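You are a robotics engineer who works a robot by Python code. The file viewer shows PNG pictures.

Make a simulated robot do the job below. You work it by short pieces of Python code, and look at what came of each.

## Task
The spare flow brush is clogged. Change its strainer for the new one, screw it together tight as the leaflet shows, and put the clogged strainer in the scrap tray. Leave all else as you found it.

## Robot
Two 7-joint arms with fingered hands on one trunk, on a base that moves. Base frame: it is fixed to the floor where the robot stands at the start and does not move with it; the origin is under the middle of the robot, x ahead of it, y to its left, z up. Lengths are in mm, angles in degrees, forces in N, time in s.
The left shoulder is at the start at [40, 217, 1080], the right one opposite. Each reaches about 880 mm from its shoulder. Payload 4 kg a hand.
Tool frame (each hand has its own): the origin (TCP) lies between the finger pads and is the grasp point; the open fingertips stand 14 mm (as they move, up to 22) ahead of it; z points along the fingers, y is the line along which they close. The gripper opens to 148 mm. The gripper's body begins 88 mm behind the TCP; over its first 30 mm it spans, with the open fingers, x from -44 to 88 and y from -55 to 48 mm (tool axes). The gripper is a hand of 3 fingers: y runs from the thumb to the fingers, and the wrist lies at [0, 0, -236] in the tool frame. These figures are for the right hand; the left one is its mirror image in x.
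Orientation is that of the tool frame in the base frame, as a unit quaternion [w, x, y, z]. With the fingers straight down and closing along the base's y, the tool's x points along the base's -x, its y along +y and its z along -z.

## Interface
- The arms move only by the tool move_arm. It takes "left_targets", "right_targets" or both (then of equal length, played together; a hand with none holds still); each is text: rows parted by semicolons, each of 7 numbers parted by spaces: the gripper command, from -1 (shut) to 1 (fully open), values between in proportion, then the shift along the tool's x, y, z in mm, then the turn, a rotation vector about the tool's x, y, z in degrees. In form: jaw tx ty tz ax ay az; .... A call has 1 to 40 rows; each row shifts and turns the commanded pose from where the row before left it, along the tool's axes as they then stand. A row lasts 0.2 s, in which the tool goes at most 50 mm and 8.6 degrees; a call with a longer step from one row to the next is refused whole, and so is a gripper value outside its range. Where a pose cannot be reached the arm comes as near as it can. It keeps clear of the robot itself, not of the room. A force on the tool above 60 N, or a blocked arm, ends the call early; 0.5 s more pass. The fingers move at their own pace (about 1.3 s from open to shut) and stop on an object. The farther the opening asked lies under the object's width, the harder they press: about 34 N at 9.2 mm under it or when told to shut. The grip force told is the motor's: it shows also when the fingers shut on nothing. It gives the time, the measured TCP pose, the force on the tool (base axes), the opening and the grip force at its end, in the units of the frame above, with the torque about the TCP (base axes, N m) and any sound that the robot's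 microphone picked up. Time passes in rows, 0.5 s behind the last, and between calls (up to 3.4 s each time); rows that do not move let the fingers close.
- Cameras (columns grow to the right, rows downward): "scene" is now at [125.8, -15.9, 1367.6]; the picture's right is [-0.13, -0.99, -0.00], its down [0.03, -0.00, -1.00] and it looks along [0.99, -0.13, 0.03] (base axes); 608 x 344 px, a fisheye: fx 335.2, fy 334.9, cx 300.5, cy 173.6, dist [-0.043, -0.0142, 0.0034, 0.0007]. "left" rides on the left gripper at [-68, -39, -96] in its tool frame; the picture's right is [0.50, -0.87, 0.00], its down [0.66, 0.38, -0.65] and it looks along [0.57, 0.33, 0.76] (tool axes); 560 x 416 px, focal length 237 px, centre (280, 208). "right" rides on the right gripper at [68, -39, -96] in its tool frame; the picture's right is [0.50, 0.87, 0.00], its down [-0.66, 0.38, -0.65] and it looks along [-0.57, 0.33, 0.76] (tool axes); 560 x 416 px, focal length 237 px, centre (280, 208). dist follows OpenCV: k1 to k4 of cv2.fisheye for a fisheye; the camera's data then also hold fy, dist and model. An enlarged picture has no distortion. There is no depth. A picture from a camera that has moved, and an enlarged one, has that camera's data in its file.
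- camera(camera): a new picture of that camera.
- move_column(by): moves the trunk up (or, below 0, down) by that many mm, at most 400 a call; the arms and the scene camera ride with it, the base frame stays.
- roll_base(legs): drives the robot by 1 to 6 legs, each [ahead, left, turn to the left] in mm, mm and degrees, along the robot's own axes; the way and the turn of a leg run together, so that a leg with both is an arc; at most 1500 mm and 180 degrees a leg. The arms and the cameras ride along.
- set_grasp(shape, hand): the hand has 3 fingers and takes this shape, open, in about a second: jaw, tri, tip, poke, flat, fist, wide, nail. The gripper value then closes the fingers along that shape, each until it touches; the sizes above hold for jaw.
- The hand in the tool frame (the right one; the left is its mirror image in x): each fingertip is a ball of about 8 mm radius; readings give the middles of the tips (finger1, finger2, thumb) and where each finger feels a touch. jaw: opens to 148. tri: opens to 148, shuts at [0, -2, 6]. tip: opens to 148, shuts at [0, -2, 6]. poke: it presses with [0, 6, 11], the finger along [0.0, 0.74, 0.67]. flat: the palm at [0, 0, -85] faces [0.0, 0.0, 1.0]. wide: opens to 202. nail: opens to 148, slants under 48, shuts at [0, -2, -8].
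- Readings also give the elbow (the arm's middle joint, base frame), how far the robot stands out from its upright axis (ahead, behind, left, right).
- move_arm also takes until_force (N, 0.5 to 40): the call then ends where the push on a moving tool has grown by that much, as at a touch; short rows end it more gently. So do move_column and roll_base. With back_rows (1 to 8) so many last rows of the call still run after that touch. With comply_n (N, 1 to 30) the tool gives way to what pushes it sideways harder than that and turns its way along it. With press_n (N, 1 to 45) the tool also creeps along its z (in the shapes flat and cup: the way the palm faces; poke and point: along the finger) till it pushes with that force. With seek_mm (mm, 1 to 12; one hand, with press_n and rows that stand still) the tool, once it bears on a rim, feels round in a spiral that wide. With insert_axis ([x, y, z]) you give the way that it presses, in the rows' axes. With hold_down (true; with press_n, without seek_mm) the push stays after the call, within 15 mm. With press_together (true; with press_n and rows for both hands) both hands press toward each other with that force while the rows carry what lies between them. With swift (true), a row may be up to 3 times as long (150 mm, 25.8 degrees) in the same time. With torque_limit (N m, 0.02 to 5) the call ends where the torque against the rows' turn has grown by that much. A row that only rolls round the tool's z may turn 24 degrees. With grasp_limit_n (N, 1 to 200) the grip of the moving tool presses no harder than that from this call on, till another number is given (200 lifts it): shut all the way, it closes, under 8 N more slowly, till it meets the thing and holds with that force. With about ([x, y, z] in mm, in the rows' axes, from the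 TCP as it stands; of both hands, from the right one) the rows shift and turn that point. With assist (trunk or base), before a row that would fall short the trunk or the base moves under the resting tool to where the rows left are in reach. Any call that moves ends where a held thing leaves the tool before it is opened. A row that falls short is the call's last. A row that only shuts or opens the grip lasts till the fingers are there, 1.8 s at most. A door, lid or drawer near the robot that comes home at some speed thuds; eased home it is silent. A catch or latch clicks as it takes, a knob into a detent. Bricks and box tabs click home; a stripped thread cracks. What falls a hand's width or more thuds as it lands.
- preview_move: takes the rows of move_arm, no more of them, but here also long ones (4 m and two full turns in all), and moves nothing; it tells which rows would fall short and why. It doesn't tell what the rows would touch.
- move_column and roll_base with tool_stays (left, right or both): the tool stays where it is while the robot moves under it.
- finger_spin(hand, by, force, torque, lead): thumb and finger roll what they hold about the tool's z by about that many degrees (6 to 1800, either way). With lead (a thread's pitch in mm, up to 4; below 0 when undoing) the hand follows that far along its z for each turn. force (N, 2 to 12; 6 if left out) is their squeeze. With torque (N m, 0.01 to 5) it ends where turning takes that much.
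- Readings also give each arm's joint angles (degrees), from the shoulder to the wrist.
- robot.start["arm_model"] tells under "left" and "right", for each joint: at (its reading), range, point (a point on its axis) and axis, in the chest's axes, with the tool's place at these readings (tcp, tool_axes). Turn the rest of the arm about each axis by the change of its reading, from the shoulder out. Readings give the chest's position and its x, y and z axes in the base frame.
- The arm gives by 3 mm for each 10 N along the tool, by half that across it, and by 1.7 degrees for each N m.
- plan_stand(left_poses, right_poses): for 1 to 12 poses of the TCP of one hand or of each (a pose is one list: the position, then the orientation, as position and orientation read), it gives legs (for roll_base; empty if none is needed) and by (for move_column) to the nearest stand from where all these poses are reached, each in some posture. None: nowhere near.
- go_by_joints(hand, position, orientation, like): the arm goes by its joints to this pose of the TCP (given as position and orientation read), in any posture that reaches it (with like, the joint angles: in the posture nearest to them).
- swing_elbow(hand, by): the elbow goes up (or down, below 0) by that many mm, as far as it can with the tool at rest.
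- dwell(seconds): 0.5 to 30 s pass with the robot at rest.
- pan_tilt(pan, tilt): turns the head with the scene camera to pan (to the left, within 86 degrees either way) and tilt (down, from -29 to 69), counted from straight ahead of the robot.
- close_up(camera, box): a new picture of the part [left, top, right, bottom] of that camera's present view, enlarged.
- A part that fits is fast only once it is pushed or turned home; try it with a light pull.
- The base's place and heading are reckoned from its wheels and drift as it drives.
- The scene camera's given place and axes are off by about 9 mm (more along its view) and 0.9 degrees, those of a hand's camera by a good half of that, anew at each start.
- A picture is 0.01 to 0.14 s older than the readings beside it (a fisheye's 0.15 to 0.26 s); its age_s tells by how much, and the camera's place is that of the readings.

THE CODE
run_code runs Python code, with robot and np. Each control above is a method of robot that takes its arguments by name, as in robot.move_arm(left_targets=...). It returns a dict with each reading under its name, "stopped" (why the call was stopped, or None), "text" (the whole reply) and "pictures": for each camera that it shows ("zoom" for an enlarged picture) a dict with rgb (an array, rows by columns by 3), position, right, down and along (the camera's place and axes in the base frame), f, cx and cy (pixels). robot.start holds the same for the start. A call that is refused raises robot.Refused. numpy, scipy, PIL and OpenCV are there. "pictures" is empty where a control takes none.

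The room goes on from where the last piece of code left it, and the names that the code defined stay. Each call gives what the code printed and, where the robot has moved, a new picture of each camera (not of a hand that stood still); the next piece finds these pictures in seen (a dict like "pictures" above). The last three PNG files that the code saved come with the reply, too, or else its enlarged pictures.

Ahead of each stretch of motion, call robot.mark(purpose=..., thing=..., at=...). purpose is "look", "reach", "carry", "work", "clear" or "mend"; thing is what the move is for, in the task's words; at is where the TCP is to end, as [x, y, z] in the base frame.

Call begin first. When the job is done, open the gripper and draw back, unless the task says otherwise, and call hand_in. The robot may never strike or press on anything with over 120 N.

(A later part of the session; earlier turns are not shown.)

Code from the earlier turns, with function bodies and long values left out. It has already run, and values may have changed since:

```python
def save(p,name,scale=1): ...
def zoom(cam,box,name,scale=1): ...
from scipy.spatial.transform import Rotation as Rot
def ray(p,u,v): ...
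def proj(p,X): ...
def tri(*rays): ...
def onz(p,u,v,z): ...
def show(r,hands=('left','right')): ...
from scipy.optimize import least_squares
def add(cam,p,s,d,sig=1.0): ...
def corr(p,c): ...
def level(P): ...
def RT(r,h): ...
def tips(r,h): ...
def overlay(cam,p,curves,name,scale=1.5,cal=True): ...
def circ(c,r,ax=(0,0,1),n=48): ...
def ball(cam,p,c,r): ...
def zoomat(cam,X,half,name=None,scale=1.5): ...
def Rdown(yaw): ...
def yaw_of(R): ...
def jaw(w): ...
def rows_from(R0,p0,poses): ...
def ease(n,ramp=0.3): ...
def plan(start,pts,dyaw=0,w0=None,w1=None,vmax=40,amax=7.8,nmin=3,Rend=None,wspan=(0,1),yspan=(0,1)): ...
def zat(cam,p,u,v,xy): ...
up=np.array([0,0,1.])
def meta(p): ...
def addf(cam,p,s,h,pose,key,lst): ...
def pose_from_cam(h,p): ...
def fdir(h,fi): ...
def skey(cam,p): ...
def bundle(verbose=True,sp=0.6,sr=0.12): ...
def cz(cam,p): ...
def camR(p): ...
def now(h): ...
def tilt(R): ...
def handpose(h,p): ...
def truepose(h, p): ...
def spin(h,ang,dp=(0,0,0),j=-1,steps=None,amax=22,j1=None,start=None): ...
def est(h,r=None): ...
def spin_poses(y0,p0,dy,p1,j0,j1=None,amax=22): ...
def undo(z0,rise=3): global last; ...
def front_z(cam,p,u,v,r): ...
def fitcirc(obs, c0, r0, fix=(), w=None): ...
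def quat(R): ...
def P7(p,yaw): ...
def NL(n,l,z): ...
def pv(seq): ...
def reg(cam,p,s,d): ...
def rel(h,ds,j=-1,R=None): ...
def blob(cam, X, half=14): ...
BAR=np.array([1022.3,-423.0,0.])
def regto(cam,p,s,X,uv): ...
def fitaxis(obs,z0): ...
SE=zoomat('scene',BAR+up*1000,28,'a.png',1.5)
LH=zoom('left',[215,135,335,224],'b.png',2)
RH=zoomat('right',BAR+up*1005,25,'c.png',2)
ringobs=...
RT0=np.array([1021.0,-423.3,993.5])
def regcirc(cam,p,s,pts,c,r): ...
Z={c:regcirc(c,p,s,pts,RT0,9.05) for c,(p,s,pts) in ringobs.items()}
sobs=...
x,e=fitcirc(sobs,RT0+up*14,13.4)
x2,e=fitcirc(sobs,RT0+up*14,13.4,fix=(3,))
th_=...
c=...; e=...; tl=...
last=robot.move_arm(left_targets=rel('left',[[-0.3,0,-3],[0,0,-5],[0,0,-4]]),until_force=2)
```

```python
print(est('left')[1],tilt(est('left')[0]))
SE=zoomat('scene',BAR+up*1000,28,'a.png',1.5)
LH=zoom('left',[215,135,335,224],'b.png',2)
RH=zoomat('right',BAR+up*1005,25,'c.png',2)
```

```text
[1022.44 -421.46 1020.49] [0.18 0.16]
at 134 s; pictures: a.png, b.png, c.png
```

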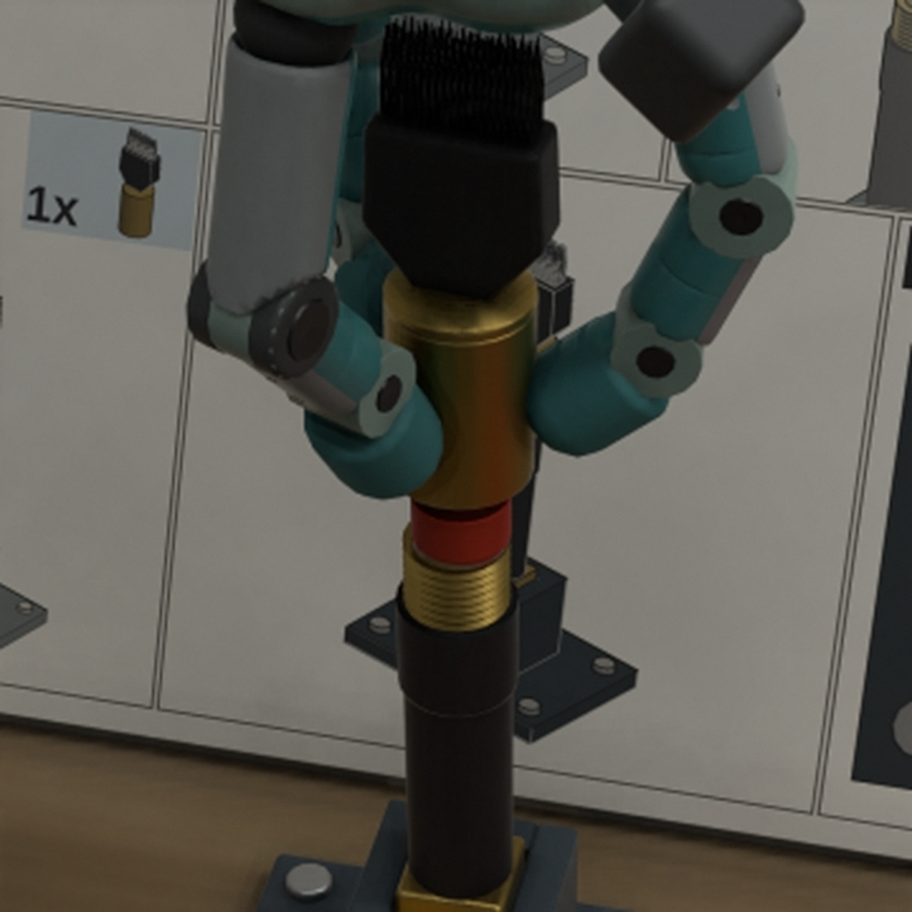

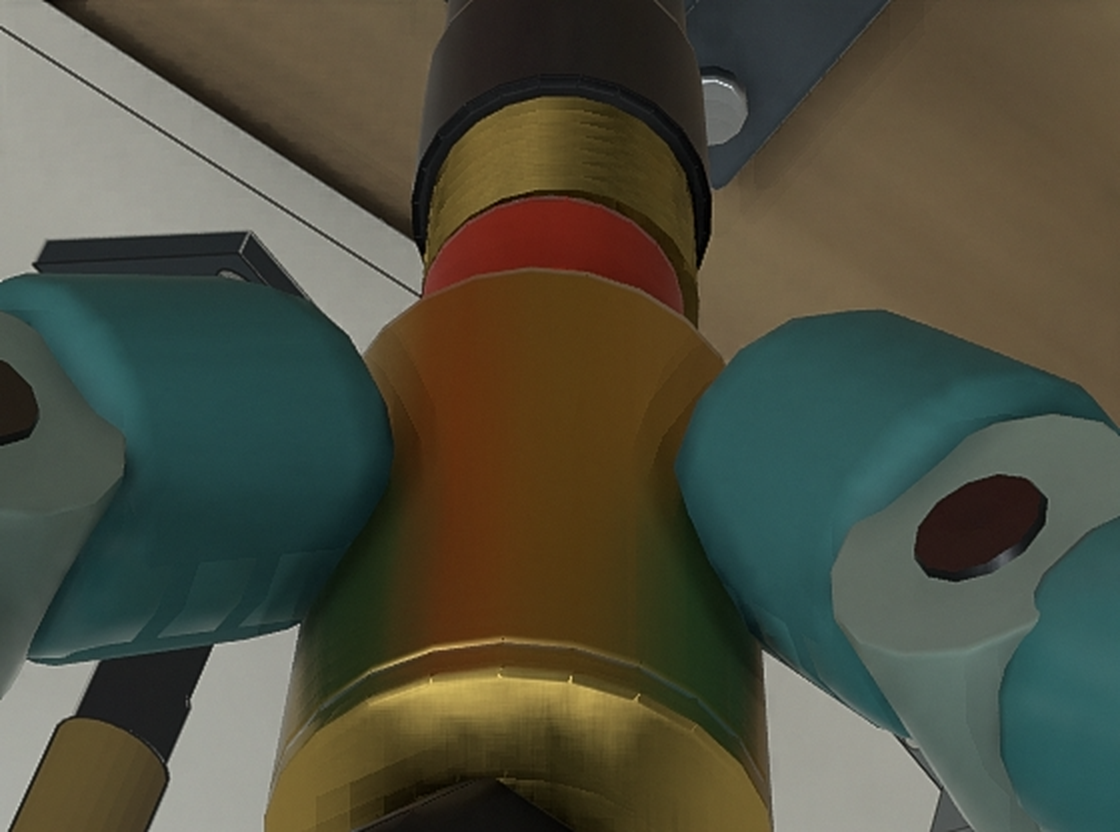

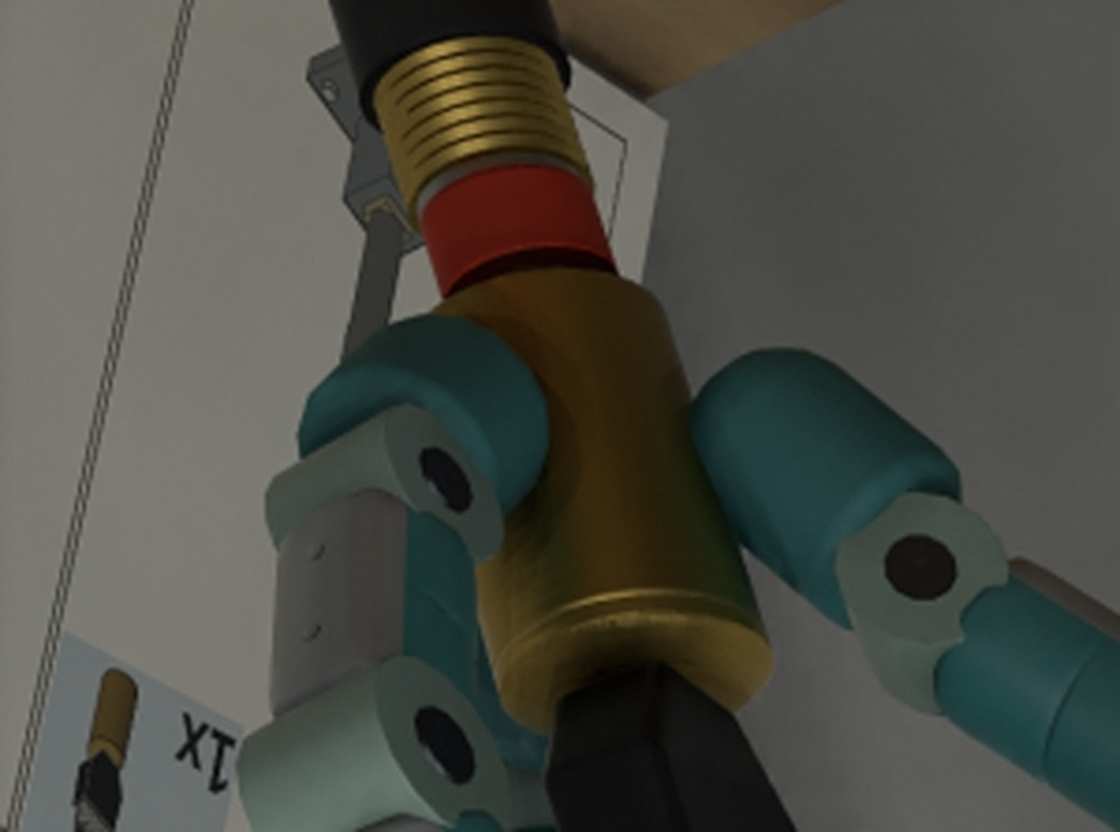

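```python
t0=est('left')[1]
last=robot.move_arm(left_targets=rel('left',[-up*2,-up*3,[0.2,0.3,-3.5],[0.2,0.3,-3.5],-up*3,-up*3,-up*3,-up*2.5,-up*2,-up*1.5]),until_force=3);show(last,['left'])
print(est('left')[1]-t0)
```

```text
t 135.1 stopped stopped in row 4 (left hand): the force on the tool changed by as much as was asked; the commanded pose now lies on the row's line, as far along as the tool got
left pos [1024.1 -421.6 1016.7] q [0.0, 0.953, 0.303, 0.001] F [-0.1, 0.7, 1.5] T [0.02, 0.03, 0.01] w 22.6 g 11.9
   j [98.6, 6.5, -88.7, 56.5, -124.7, 118.9, 154.9] elbow [896.3, -170.4, 1221.6] tips [[-16.3, 9.8, 4.2], [15.7, 8.5, 5.9], [-0.8, -17.1, 5.1]]
   left_touch: [[-11.7, 7.4, 4.9], [11.5, 7.2, 5.6], [-0.1, -11.6, 5.4]]
   left joints allow a turn about the tool's z of: [330.0, -20.0]
   robot x, y, heading: [441.9, -248.6, -19.7]
   chest position: [445.8, -252.8, 1164.3]
   stopped in row 4 (left hand): the force on the tool changed by as much as was asked; the commanded pose now lies on the row's line, as far along as the tool got
[ 0.97 -0.54 -4.11]
at 135 s; pictures: scene, left
```

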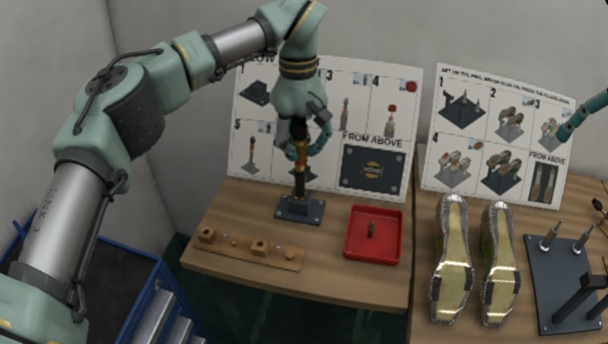

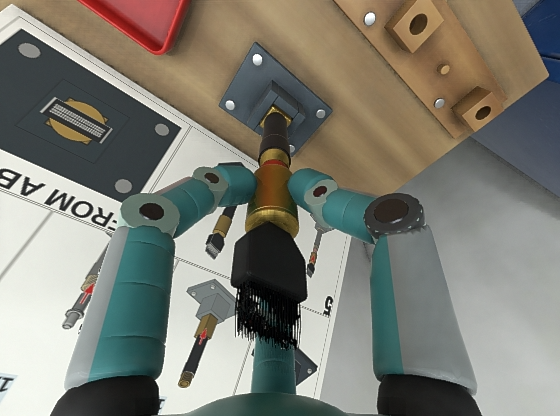

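```python
print(est('left')[1],tilt(est('left')[0]))
SD=zoom('scene',[255,125,345,215],'b.png',1.5)
z=zoom('right',[335,245,395,295],'c.png',2)
```

```text
[1023.37 -421.94 1016.4 ] [0.13 0.09]
at 135 s; pictures: b.png, c.png
```

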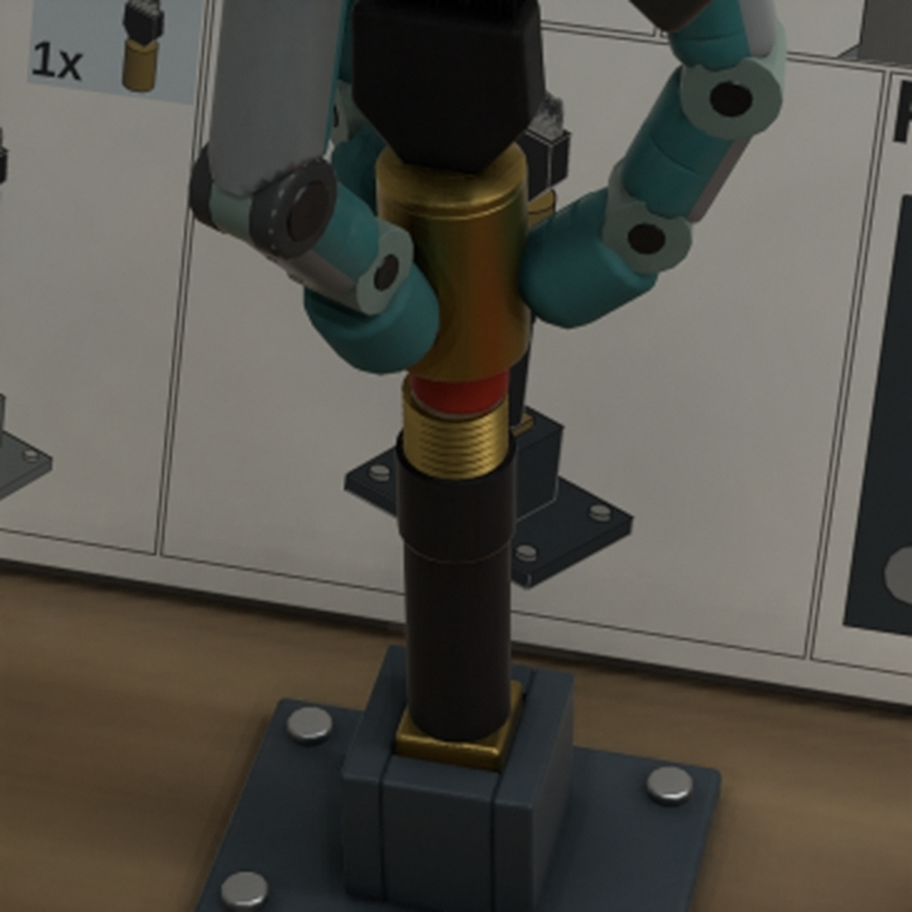

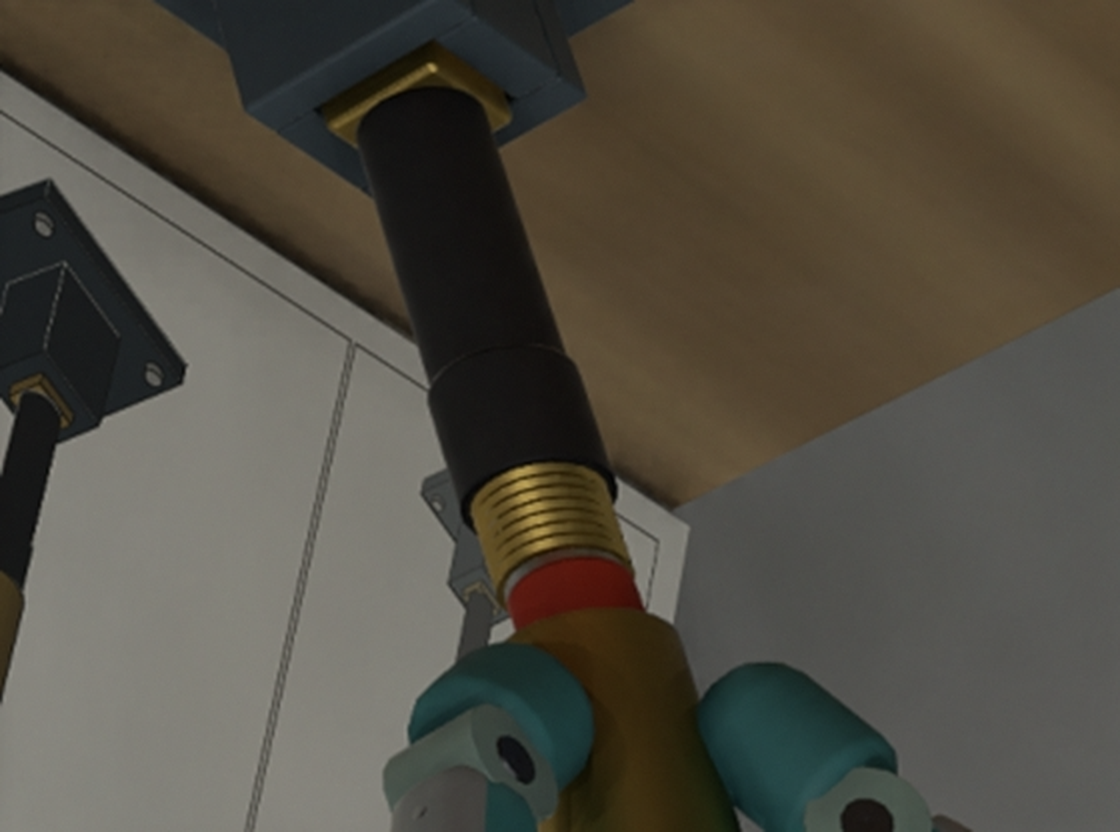

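```python
SE=zoomat('scene',BAR+up*1000,28,'a.png',1.5)
LH=zoom('left',[215,135,335,224],'b.png',2)
RH=zoomat('right',BAR+up*1005,25,'c.png',2)
```

```text
at 135 s; pictures: a.png, b.png, c.png
```

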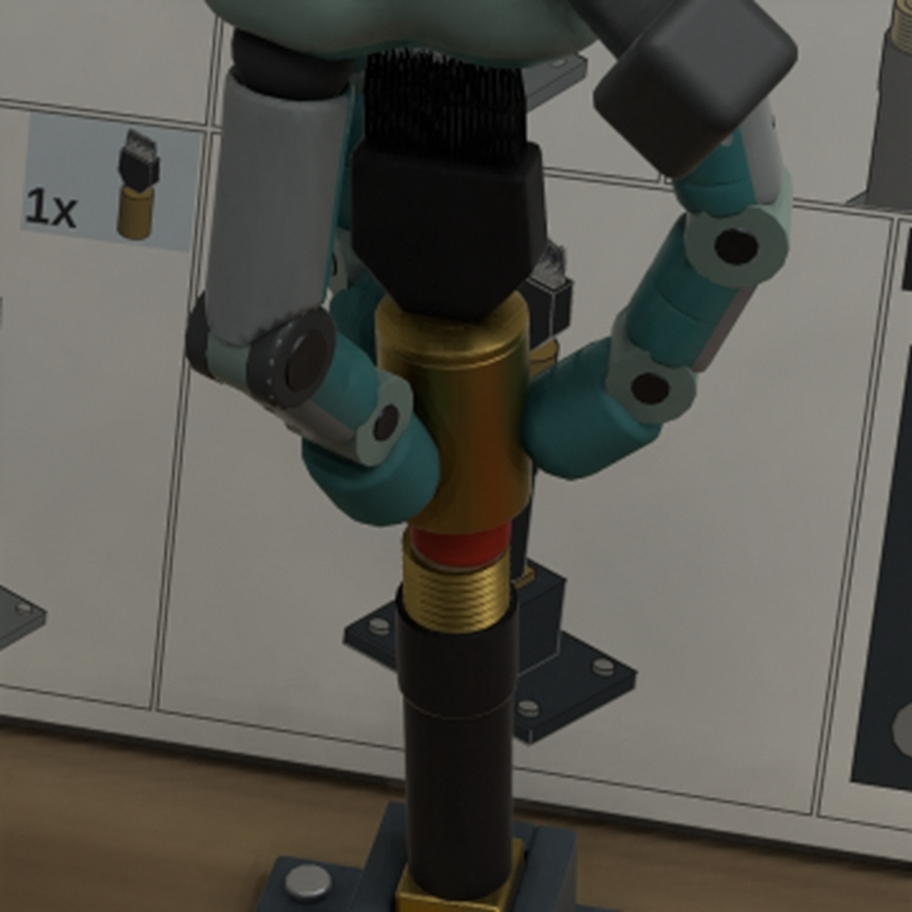

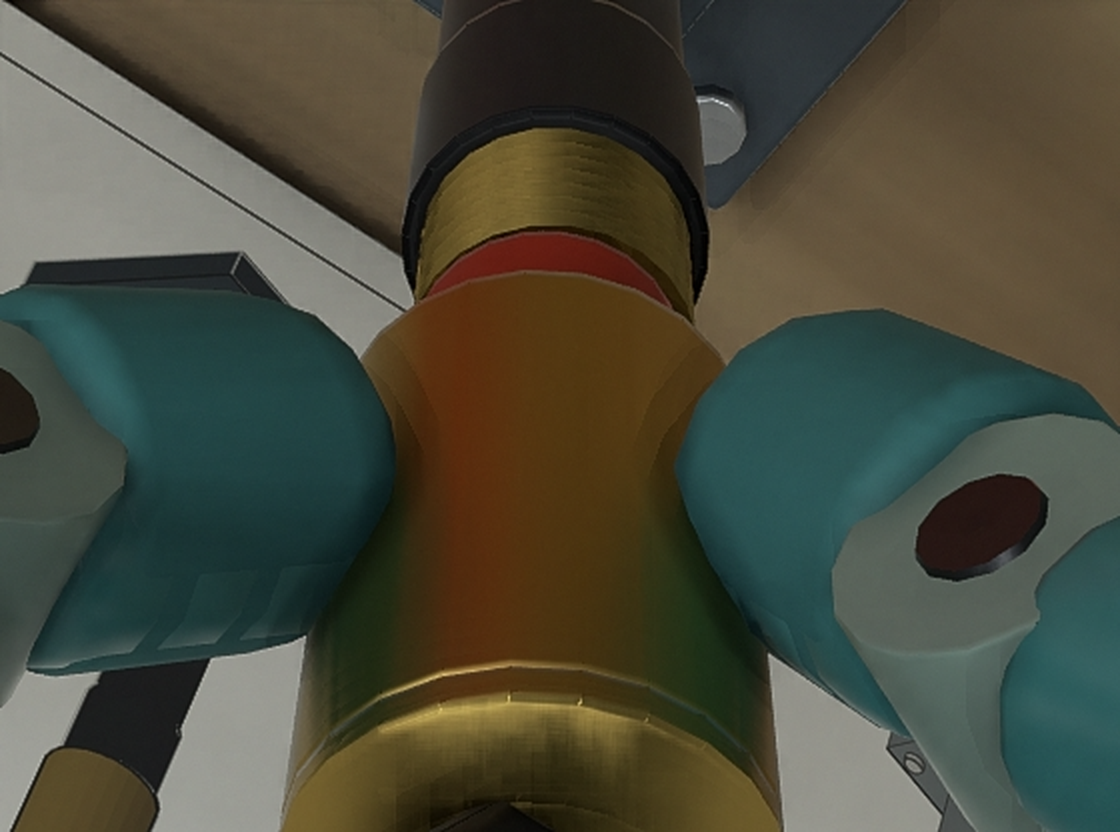

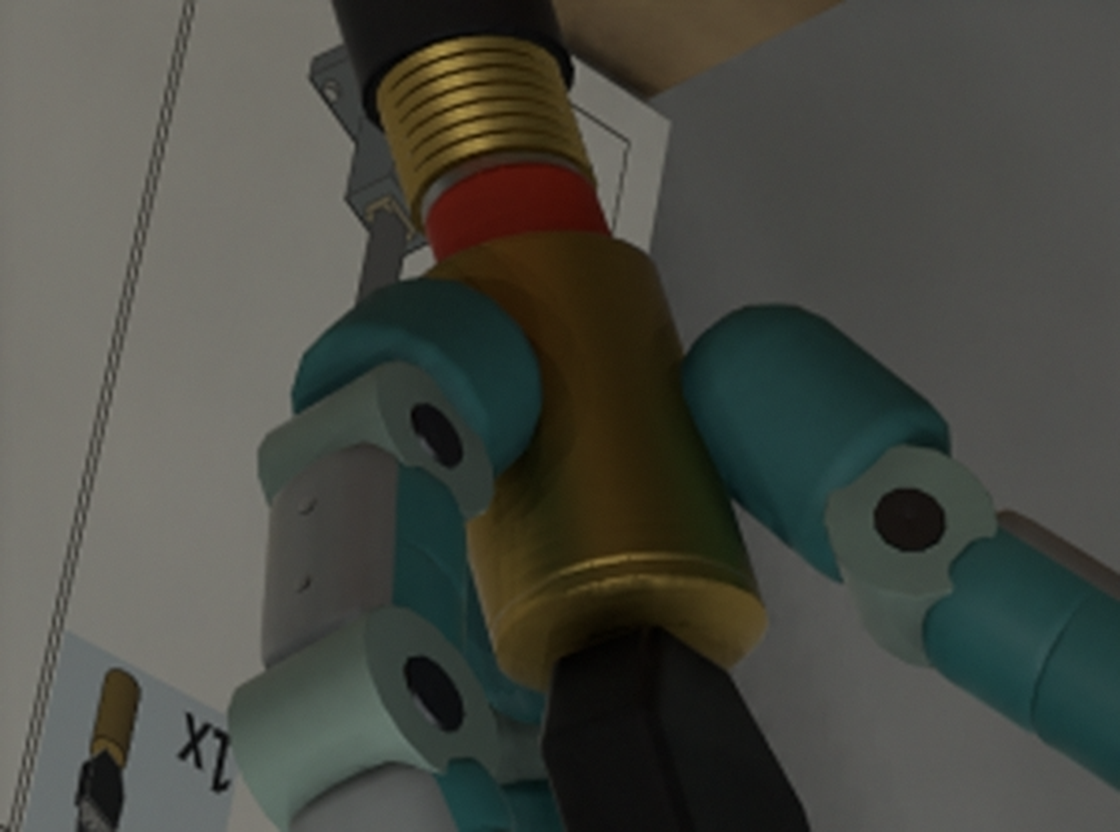

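```python
robot.mark(purpose="mend", thing="the brush head, caught on the ring's edge", at=[1021.6,-422.3,1018])
last=robot.move_arm(left_targets=rel('left',[[-0.6,-0.1,1.8],[-0.9,-0.3,0.2]]));show(last,['left'])
```

```text
t 136.1 stopped None
left pos [1022.1 -421.8 1017.7] q [-0.001, 0.953, 0.303, 0.002] F [0.1, 0.1, -0.5] T [0.01, -0.04, 0.03] w 22.6 g 11.8
   j [98.7, 6.7, -88.6, 57.6, -124.7, 119.0, 155.7] elbow [898.1, -167.2, 1223.0] tips [[-16.3, 9.8, 4.2], [15.7, 8.5, 5.9], [-0.8, -17.1, 5.1]]
   left_touch: [[-12.1, 7.2, 5.1], [10.9, 7.6, 5.9], [0.0, -11.6, 5.0]]
   left joints allow a turn about the tool's z of: [330.0, -20.0]
   robot x, y, heading: [441.9, -248.6, -19.7]
   chest position: [445.8, -252.7, 1164.3]
at 136 s; pictures: scene
```

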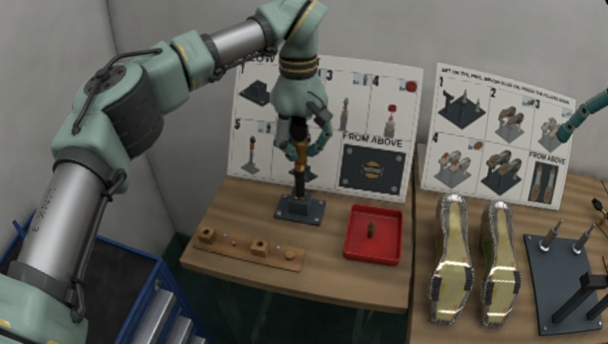

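```python
print(est('left')[1],tilt(est('left')[0]))
SE=zoomat('scene',BAR+up*1000,28,'a.png',1.5)
LH=zoom('left',[215,135,335,224],'b.png',2)
RH=zoomat('right',BAR+up*1005,25,'c.png',2)
```

```text
[1020.4  -420.97 1018.21] [0.18 0.15]
at 136 s; pictures: a.png, b.png, c.png
```

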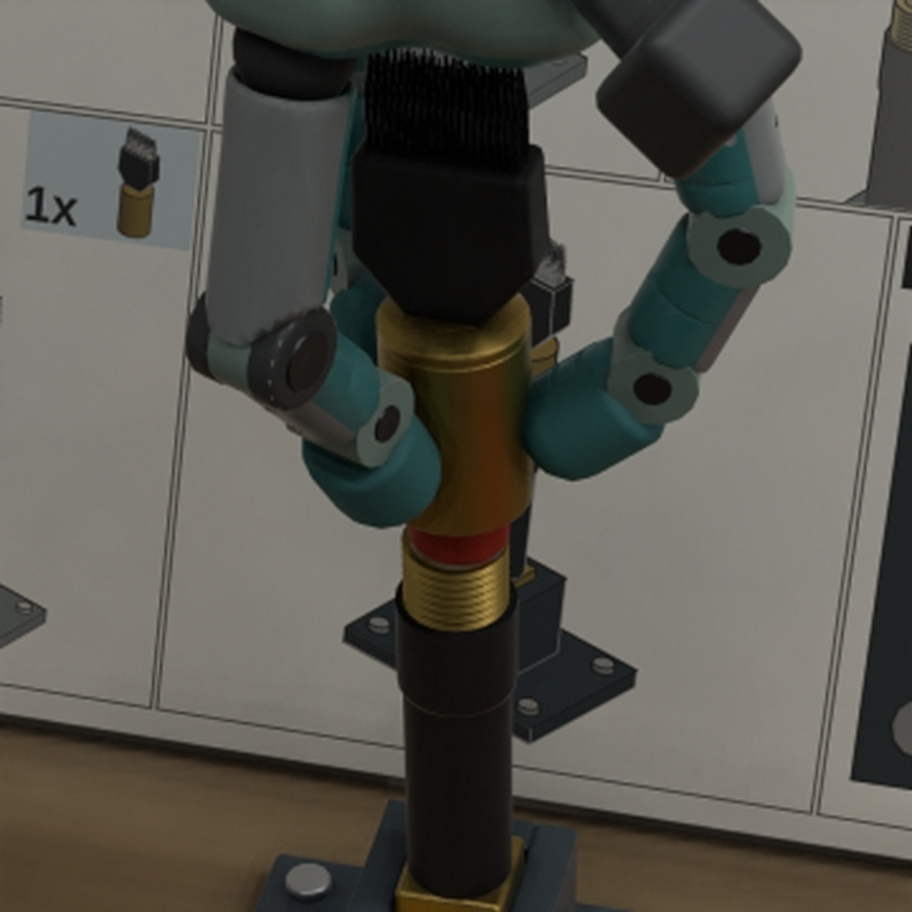

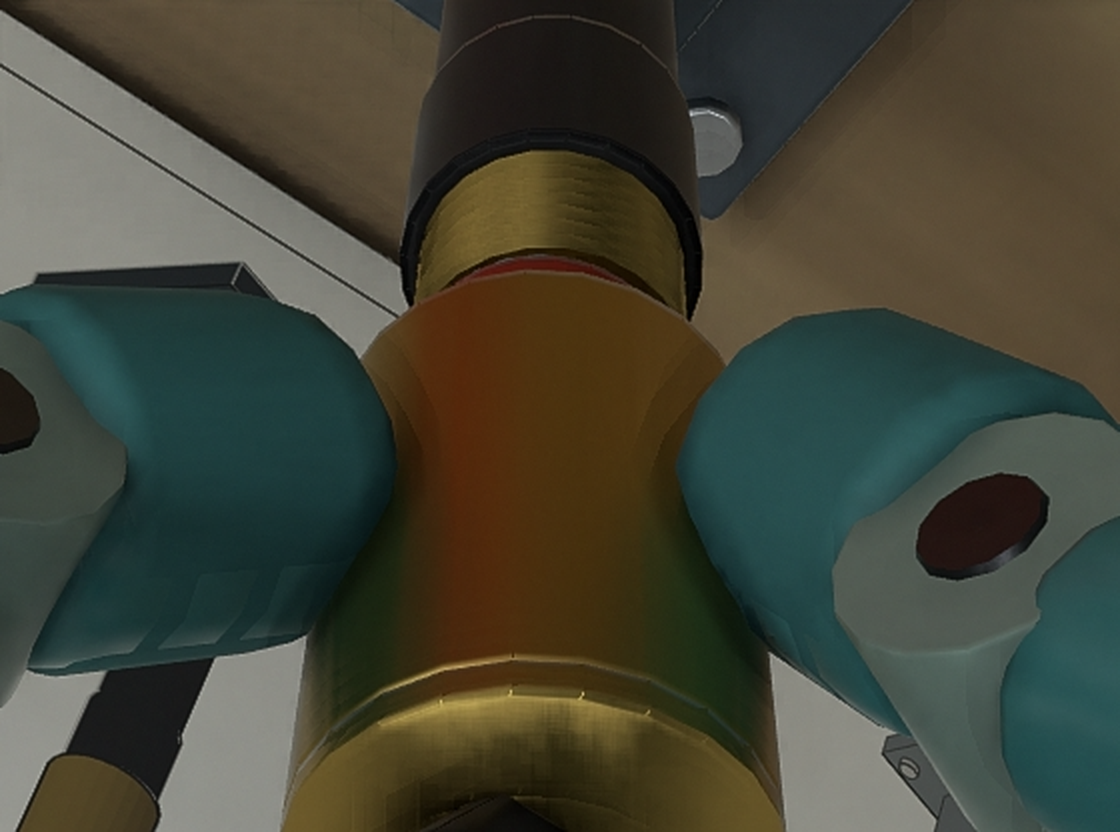

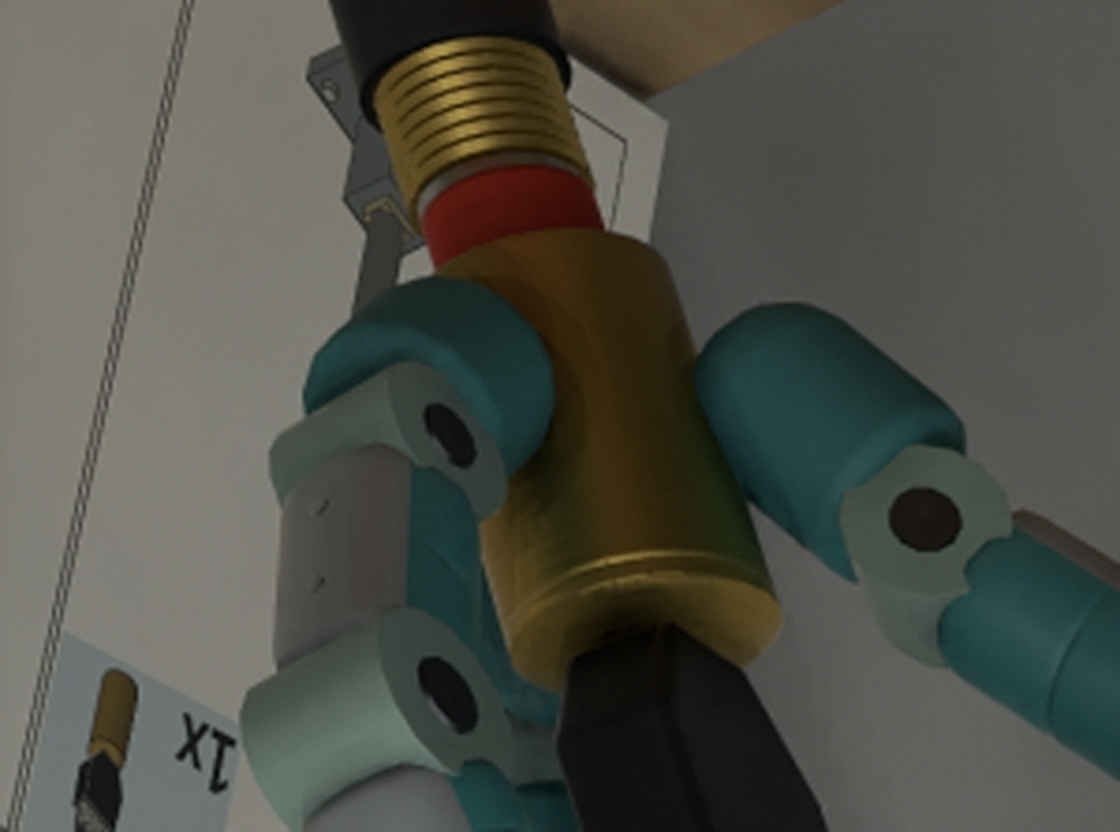

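```python
TF=np.array([1022.2,-422.5,967.3])
thr={'scene':(SE,1.5,[(403,595),(510,597),(456,629),(425,621),(490,621)]),'left':(LH,2,[(549,151),(470,173),(635,178),(430,215),(672,222)]),'right':(RH,2,[(377,90),(417,55),(477,39),(537,48),(558,68)])}
Z={c:regcirc(c,p,s,pts,TF,9.9) for c,(p,s,pts) in thr.items()}
bot=[('scene',Z['scene'],1.5,[(435,533),(458,536),(490,532),(515,520)]),('left',Z['left'],2,[(362,357),(413,303),(463,279),(525,270),(590,274),(690,322),(725,364)]),('right',Z['right'],2,[(437,272),(480,245),(530,231),(580,228),(620,233),(650,248)])]
top=[('scene',Z['scene'],1.5,[(410,362),(455,369),(500,362)]),('left',Z['left'],2,[(513,657),(400,683),(320,738),(640,682),(720,730)]),('right',Z['right'],2,[(655,552),(570,573),(530,598),(720,560),(760,580)])]
sil=[('scene',Z['scene'],1.5,[(378,335),(531,335),(532,490)]),('left',Z['left'],2,[(283,815),(303,650),(784,810),(769,660)]),('right',Z['right'],2,[(666,280),(775,590),(483,540),(505,640)])]
def fitsleeve(bot,top,sil,c0):
    rr=lambda o:[ray(cz(c,p),u/s,v/s) for c,p,s,pts in o for u,v in pts]
    B,T,S=rr(bot),rr(top),rr(sil)
    def res(x):
        c=x[:3];a=np.array([x[3],x[4],1.]);a/=np.linalg.norm(a);r,L=x[5],x[6];out=[]
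        for rays,cc in ((B,c),(T,c+a*L)):
            for o,d in rays:
                X=o+d*((cc-o)@a)/(d@a);out.append((np.linalg.norm(X-cc)-r)*abs(d@a))
        for o,d in S:
            n=np.cross(a,d);n/=np.linalg.norm(n);out.append(abs((c-o)@n)-r)
        return out
    s=least_squares(res,np.r_[c0,0,0,13.4,35]);print('centre',s.x[:3],'lean deg',np.degrees(s.x[3:5]),'r,L',s.x[5:],'\n',np.round(s.fun,2));return s.x
xs=fitsleeve(bot,top,sil,RT0+up)
rb,e=fitcirc([('scene',Z['scene'],1.5,[(413,541),(435,560),(461,565),(490,559),(509,541)]),('left',Z['left'],2,[(540,256),(480,270),(600,268)]),('right',Z['right'],2,[(424,212),(460,181),(520,166),(570,170),(594,190)])],RT0-up*10.3,9.05,fix=(3,));print('ring foot',rb,e)
```

```text
scene shift [ 2.13 -2.7 ] [ 0.18  0.05  0.12 -0.2   0.03]
left shift [17.26 -9.82] [-0.1  -0.01  0.03  0.12  0.09]
right shift [  0.66 -13.75] [ 0.11 -0.05 -0.01  0.01  0.07]
centre [1020.17 -422.64  993.42] lean deg [1.67 0.54] r,L [13.36 36.1 ] 
 [-0.12  0.04  0.13  0.05  0.01  0.16  0.19  0.05  0.12  0.15  0.13 -0.19 -0.03 -0.03 -0.12 -0.11 -0.22 -0.08 -0.08  0.3   0.05 -0.06 -0.05 -0.22 -0.25  0.29
  0.15 -0.05 -0.17 -0.31  0.01  0.02 -0.27  0.04  0.26  0.51  0.41 -0.73 -0.06 -0.46  0.2 ]
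ring foot [1020.82 -422.83  983.18    9.05] 0.46
at 136 s; pictures: none, as the robot has not moved
```

```python
robot.mark(purpose="carry", thing="the brush head, onto the barrel", at=[1021.5,-422,997])
R,t=est('left');mouth=t+R@np.array([-0.5,1.1,24.])
def about(R,t,piv,rv,d):
    Q=Rot.from_rotvec(np.radians(rv)).as_matrix();return Q@R,piv+Q@(t-piv)+np.array(d)
rv=np.array([0.5,-2.2,0])
steps=[(0.5,[0.3,-0.1,0]),(1,[0.6,-0.2,-0.5]),(1,[0.6,-0.2,-2.5]),(1,[0.6,-0.2,-5]),(1,[1.0,-0.1,-8]),(1,[1.2,0,-11]),(1,[1.2,0,-14]),(1,[1.2,0,-17]),(1,[1.2,0,-19.5]),(1,[1.2,0,-21.5]),(1,[1.2,0,-23])]
ps=[(*about(R,t,mouth,rv*a,d),-1) for a,d in steps]
t0=t
last=robot.move_arm(left_targets=rows_from(R,t,ps),until_force=2.5);show(last,['left'])
print(est('left')[1]-t0)
```

```text
t 138.4 stopped stopped in row 9 (left hand): the force on the tool changed by as much as was asked; the commanded pose now lies on the row's line, as far along as the tool got
left pos [1021.7 -423.  1004.2] q [-0.001, 0.953, 0.302, 0.018] F [0.2, 0.3, 0.5] T [0.01, -0.03, -0.02] w 22.3 g 12.3
   j [97.5, 6.7, -89.0, 59.4, -126.2, 117.3, 158.2] elbow [899.1, -166.0, 1213.3] tips [[-16.9, 8.8, 4.3], [14.9, 9.6, 5.9], [-0.8, -17.1, 5.1]]
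   left_touch: [[-13.0, 5.6, 4.4], [10.0, 6.7, 5.1], [-1.4, -11.8, 5.8]]
   left joints allow a turn about the tool's z of: [330.0, -30.0]
   robot x, y, heading: [441.9, -248.6, -19.7]
   chest position: [445.7, -252.7, 1164.3]
   stopped in row 9 (left hand): the force on the tool changed by as much as was asked; the commanded pose now lies on the row's line, as far along as the tool got
[  1.2   -2.52 -13.93]
at 138 s; pictures: scene, left
```

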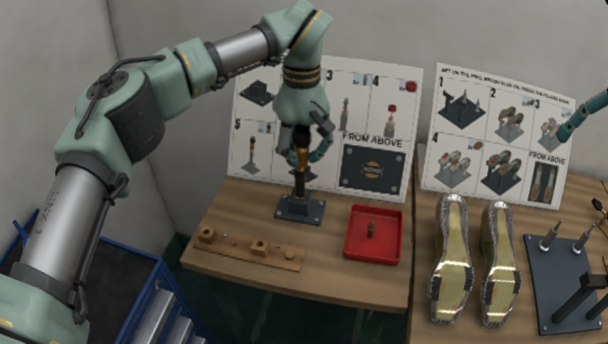

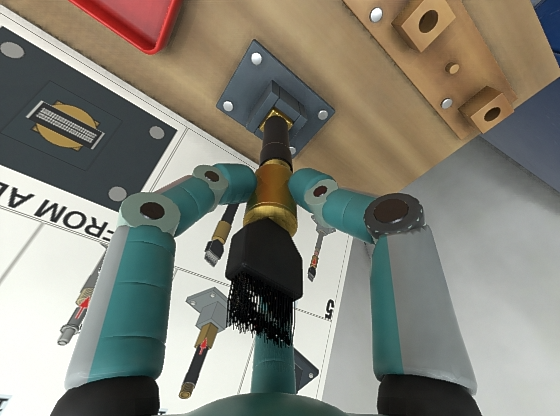

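```python
print(est('left')[1],tilt(est('left')[0]))
SE=zoomat('scene',BAR+up*1000,28,'a.png',1.5)
LH=zoom('left',[215,135,335,224],'b.png',2)
RH=zoomat('right',BAR+up*1005,25,'c.png',2)
```

```text
[1021.6  -423.49 1004.28] [2.  0.8]
at 138 s; pictures: a.png, b.png, c.png
```

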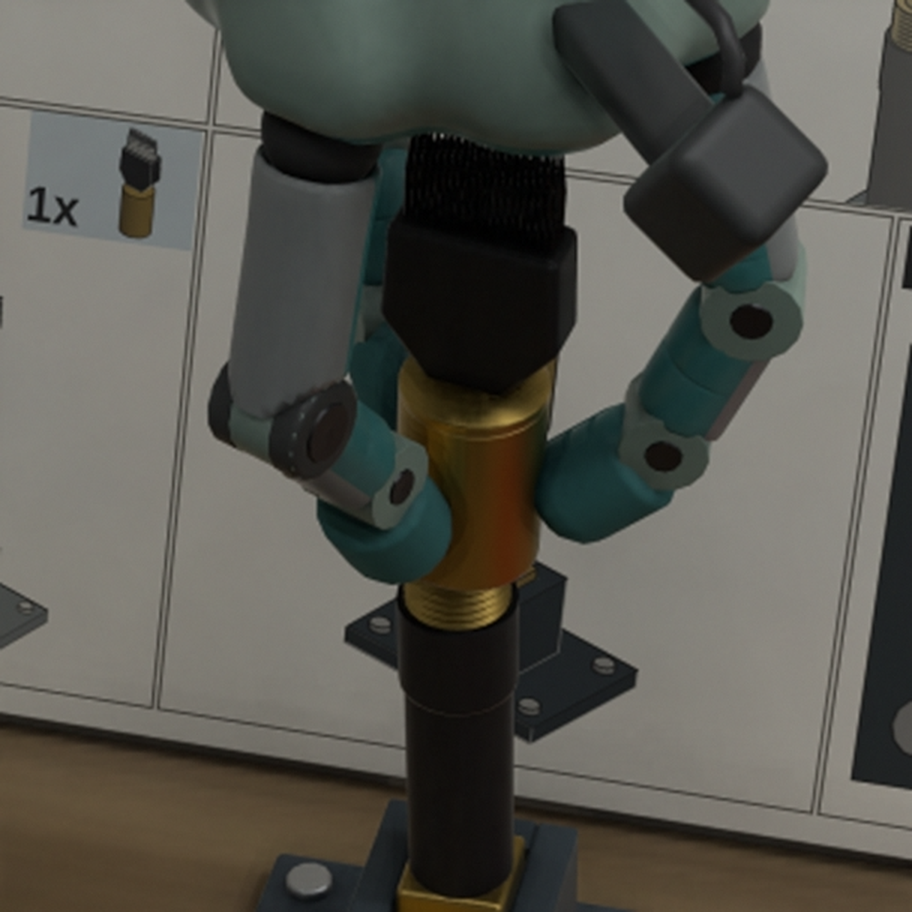

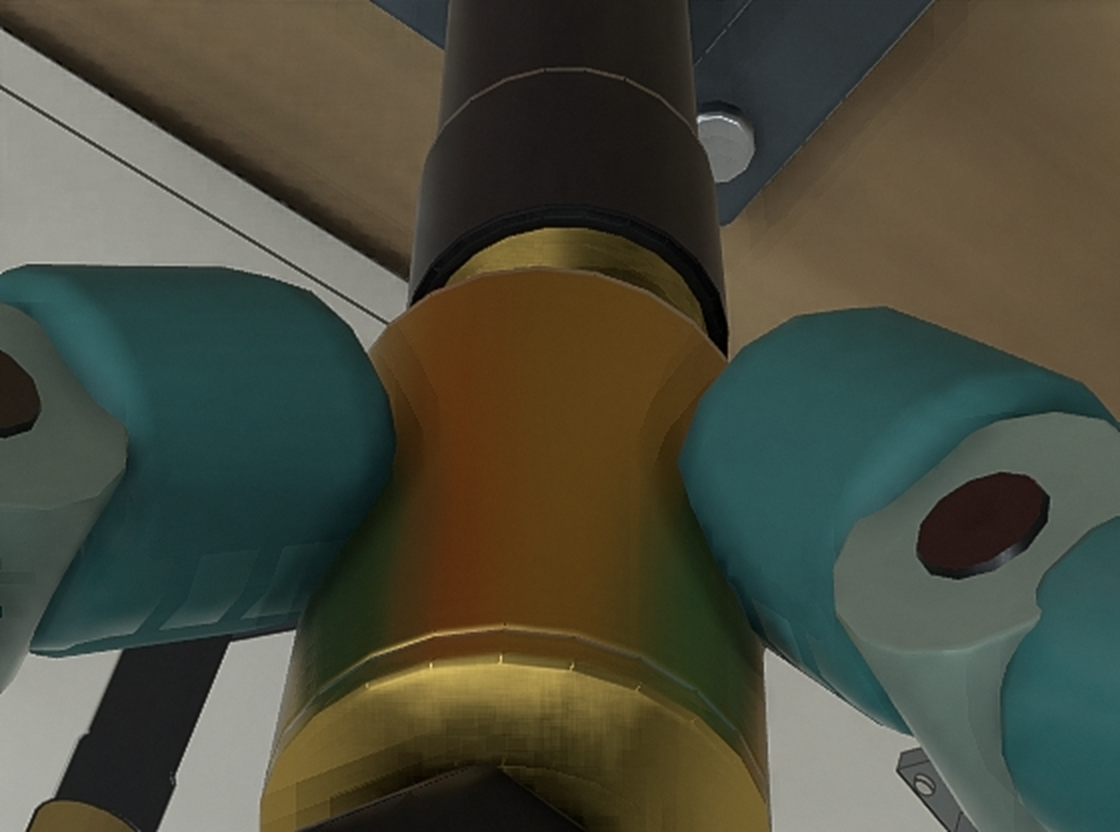

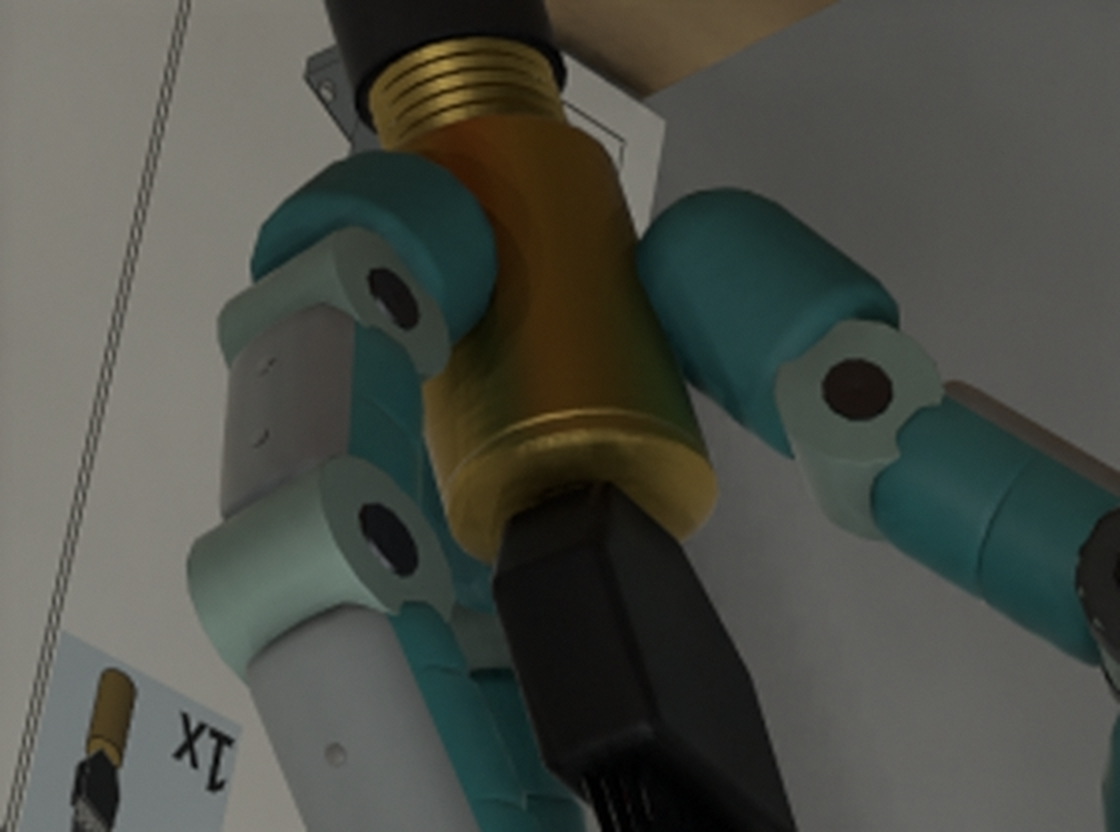

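```python
thr={'scene':(SE,1.5,[(405,595),(512,597),(458,628),(427,620),(492,620)]),'left':(LH,2,[(566,227),(490,247),(650,252),(447,285),(700,315)]),'right':(RH,2,[(372,92),(412,56),(472,39),(532,48),(553,68)])}
Z={c:regcirc(c,p,s,pts,TF,9.9) for c,(p,s,pts) in thr.items()}
bot=[('scene',Z['scene'],1.5,[(430,585),(460,590),(495,587),(522,574)]),('left',Z['left'],2,[(370,352),(420,300),(470,276),(535,267),(595,272),(695,320),(727,358)]),('right',Z['right'],2,[(410,148),(450,124),(490,115),(535,113),(575,126),(602,146)])]
top=[('scene',Z['scene'],1.5,[(430,429),(473,437),(520,429)]),('left',Z['left'],2,[(505,627),(390,656),(310,712),(630,653),(710,705)]),('right',Z['right'],2,[(580,410),(510,427),(465,458),(650,416),(700,445)])]
sil=[('scene',Z['scene'],1.5,[(398,400),(549,405),(540,550)]),('left',Z['left'],2,[(262,800),(295,640),(770,810),(764,660)]),('right',Z['right'],2,[(612,170),(714,480),(425,410),(447,505)])]
xs=fitsleeve(bot,top,sil,TF+up*13)
```

```text
scene shift [ 3.93 -3.8 ] [ 0.2   0.07  0.12 -0.19  0.02]
left shift [-8.57  9.62] [ 0.1  -0.02 -0.   -0.1  -0.09]
right shift [ -2.92 -13.13] [ 0.1  -0.11  0.06  0.01  0.02]
centre [1020.77 -423.86  980.31] lean deg [-1.55 -2.03] r,L [13.24 35.25] 
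 [ 0.55  0.2   0.07 -0.09 -0.1   0.02  0.05 -0.06 -0.01  0.11  0.08 -0.67 -0.13 -0.02  0.16 -0.12 -0.19  0.36  0.06  0.07  0.08 -0.16 -0.1  -0.15 -0.29  0.06
  0.04 -0.14 -0.09 -0.12  0.26  0.09  0.12  0.48  0.39 -0.04  0.09 -0.49 -0.19 -0.44 -0.04]
at 138 s; pictures: none, as the robot has not moved
```

```python
robot.mark(purpose="mend", thing="the brush head, caught on the thread's edge", at=[1022.5,-421.5,1005])
R,t=est('left');mouth=t+R@np.array([-0.5,1.1,24.])
rv=np.array([-2.3,1.8,0])
steps=[(0.4,[0.4,0.4,1.0]),(1,[1.0,1.0,1.2])]
ps=[(*about(R,t,mouth,rv*a,d),-1) for a,d in steps]
last=robot.move_arm(left_targets=rows_from(R,t,ps));show(last,['left'])
```

```text
t 139.2 stopped None
left pos [1021.6 -420.9 1005.1] q [0.014, 0.953, 0.302, 0.002] F [-0.2, 0.9, 0.3] T [0.02, 0.01, -0.01] w 22.3 g 12.1
   j [96.8, 8.2, -87.2, 60.1, -125.2, 116.4, 158.2] elbow [899.8, -159.2, 1208.7] tips [[-16.9, 8.8, 4.3], [14.9, 9.6, 5.9], [-0.8, -17.1, 5.1]]
   left_touch: [[-12.3, 5.9, 5.3], [10.4, 7.0, 5.0], [-0.6, -12.1, 5.1]]
   left joints allow a turn about the tool's z of: [330.0, -30.0]
   robot x, y, heading: [441.9, -248.6, -19.7]
   chest position: [445.9, -252.5, 1164.3]
at 139 s; pictures: scene
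```

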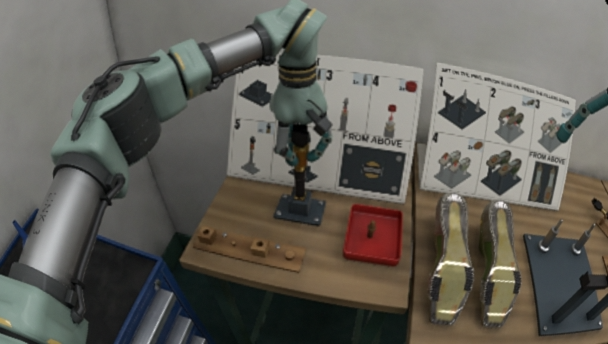

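```python
print(est('left')[1],tilt(est('left')[0]))
SE=zoomat('scene',BAR+up*1000,28,'a.png',1.5)
LH=zoom('left',[215,135,335,224],'b.png',2)
RH=zoomat('right',BAR+up*1005,25,'c.png',2)
```

```text
[1021.31 -421.4  1004.79] [ 0.69 -1.52]
at 139 s; pictures: a.png, b.png, c.png
```

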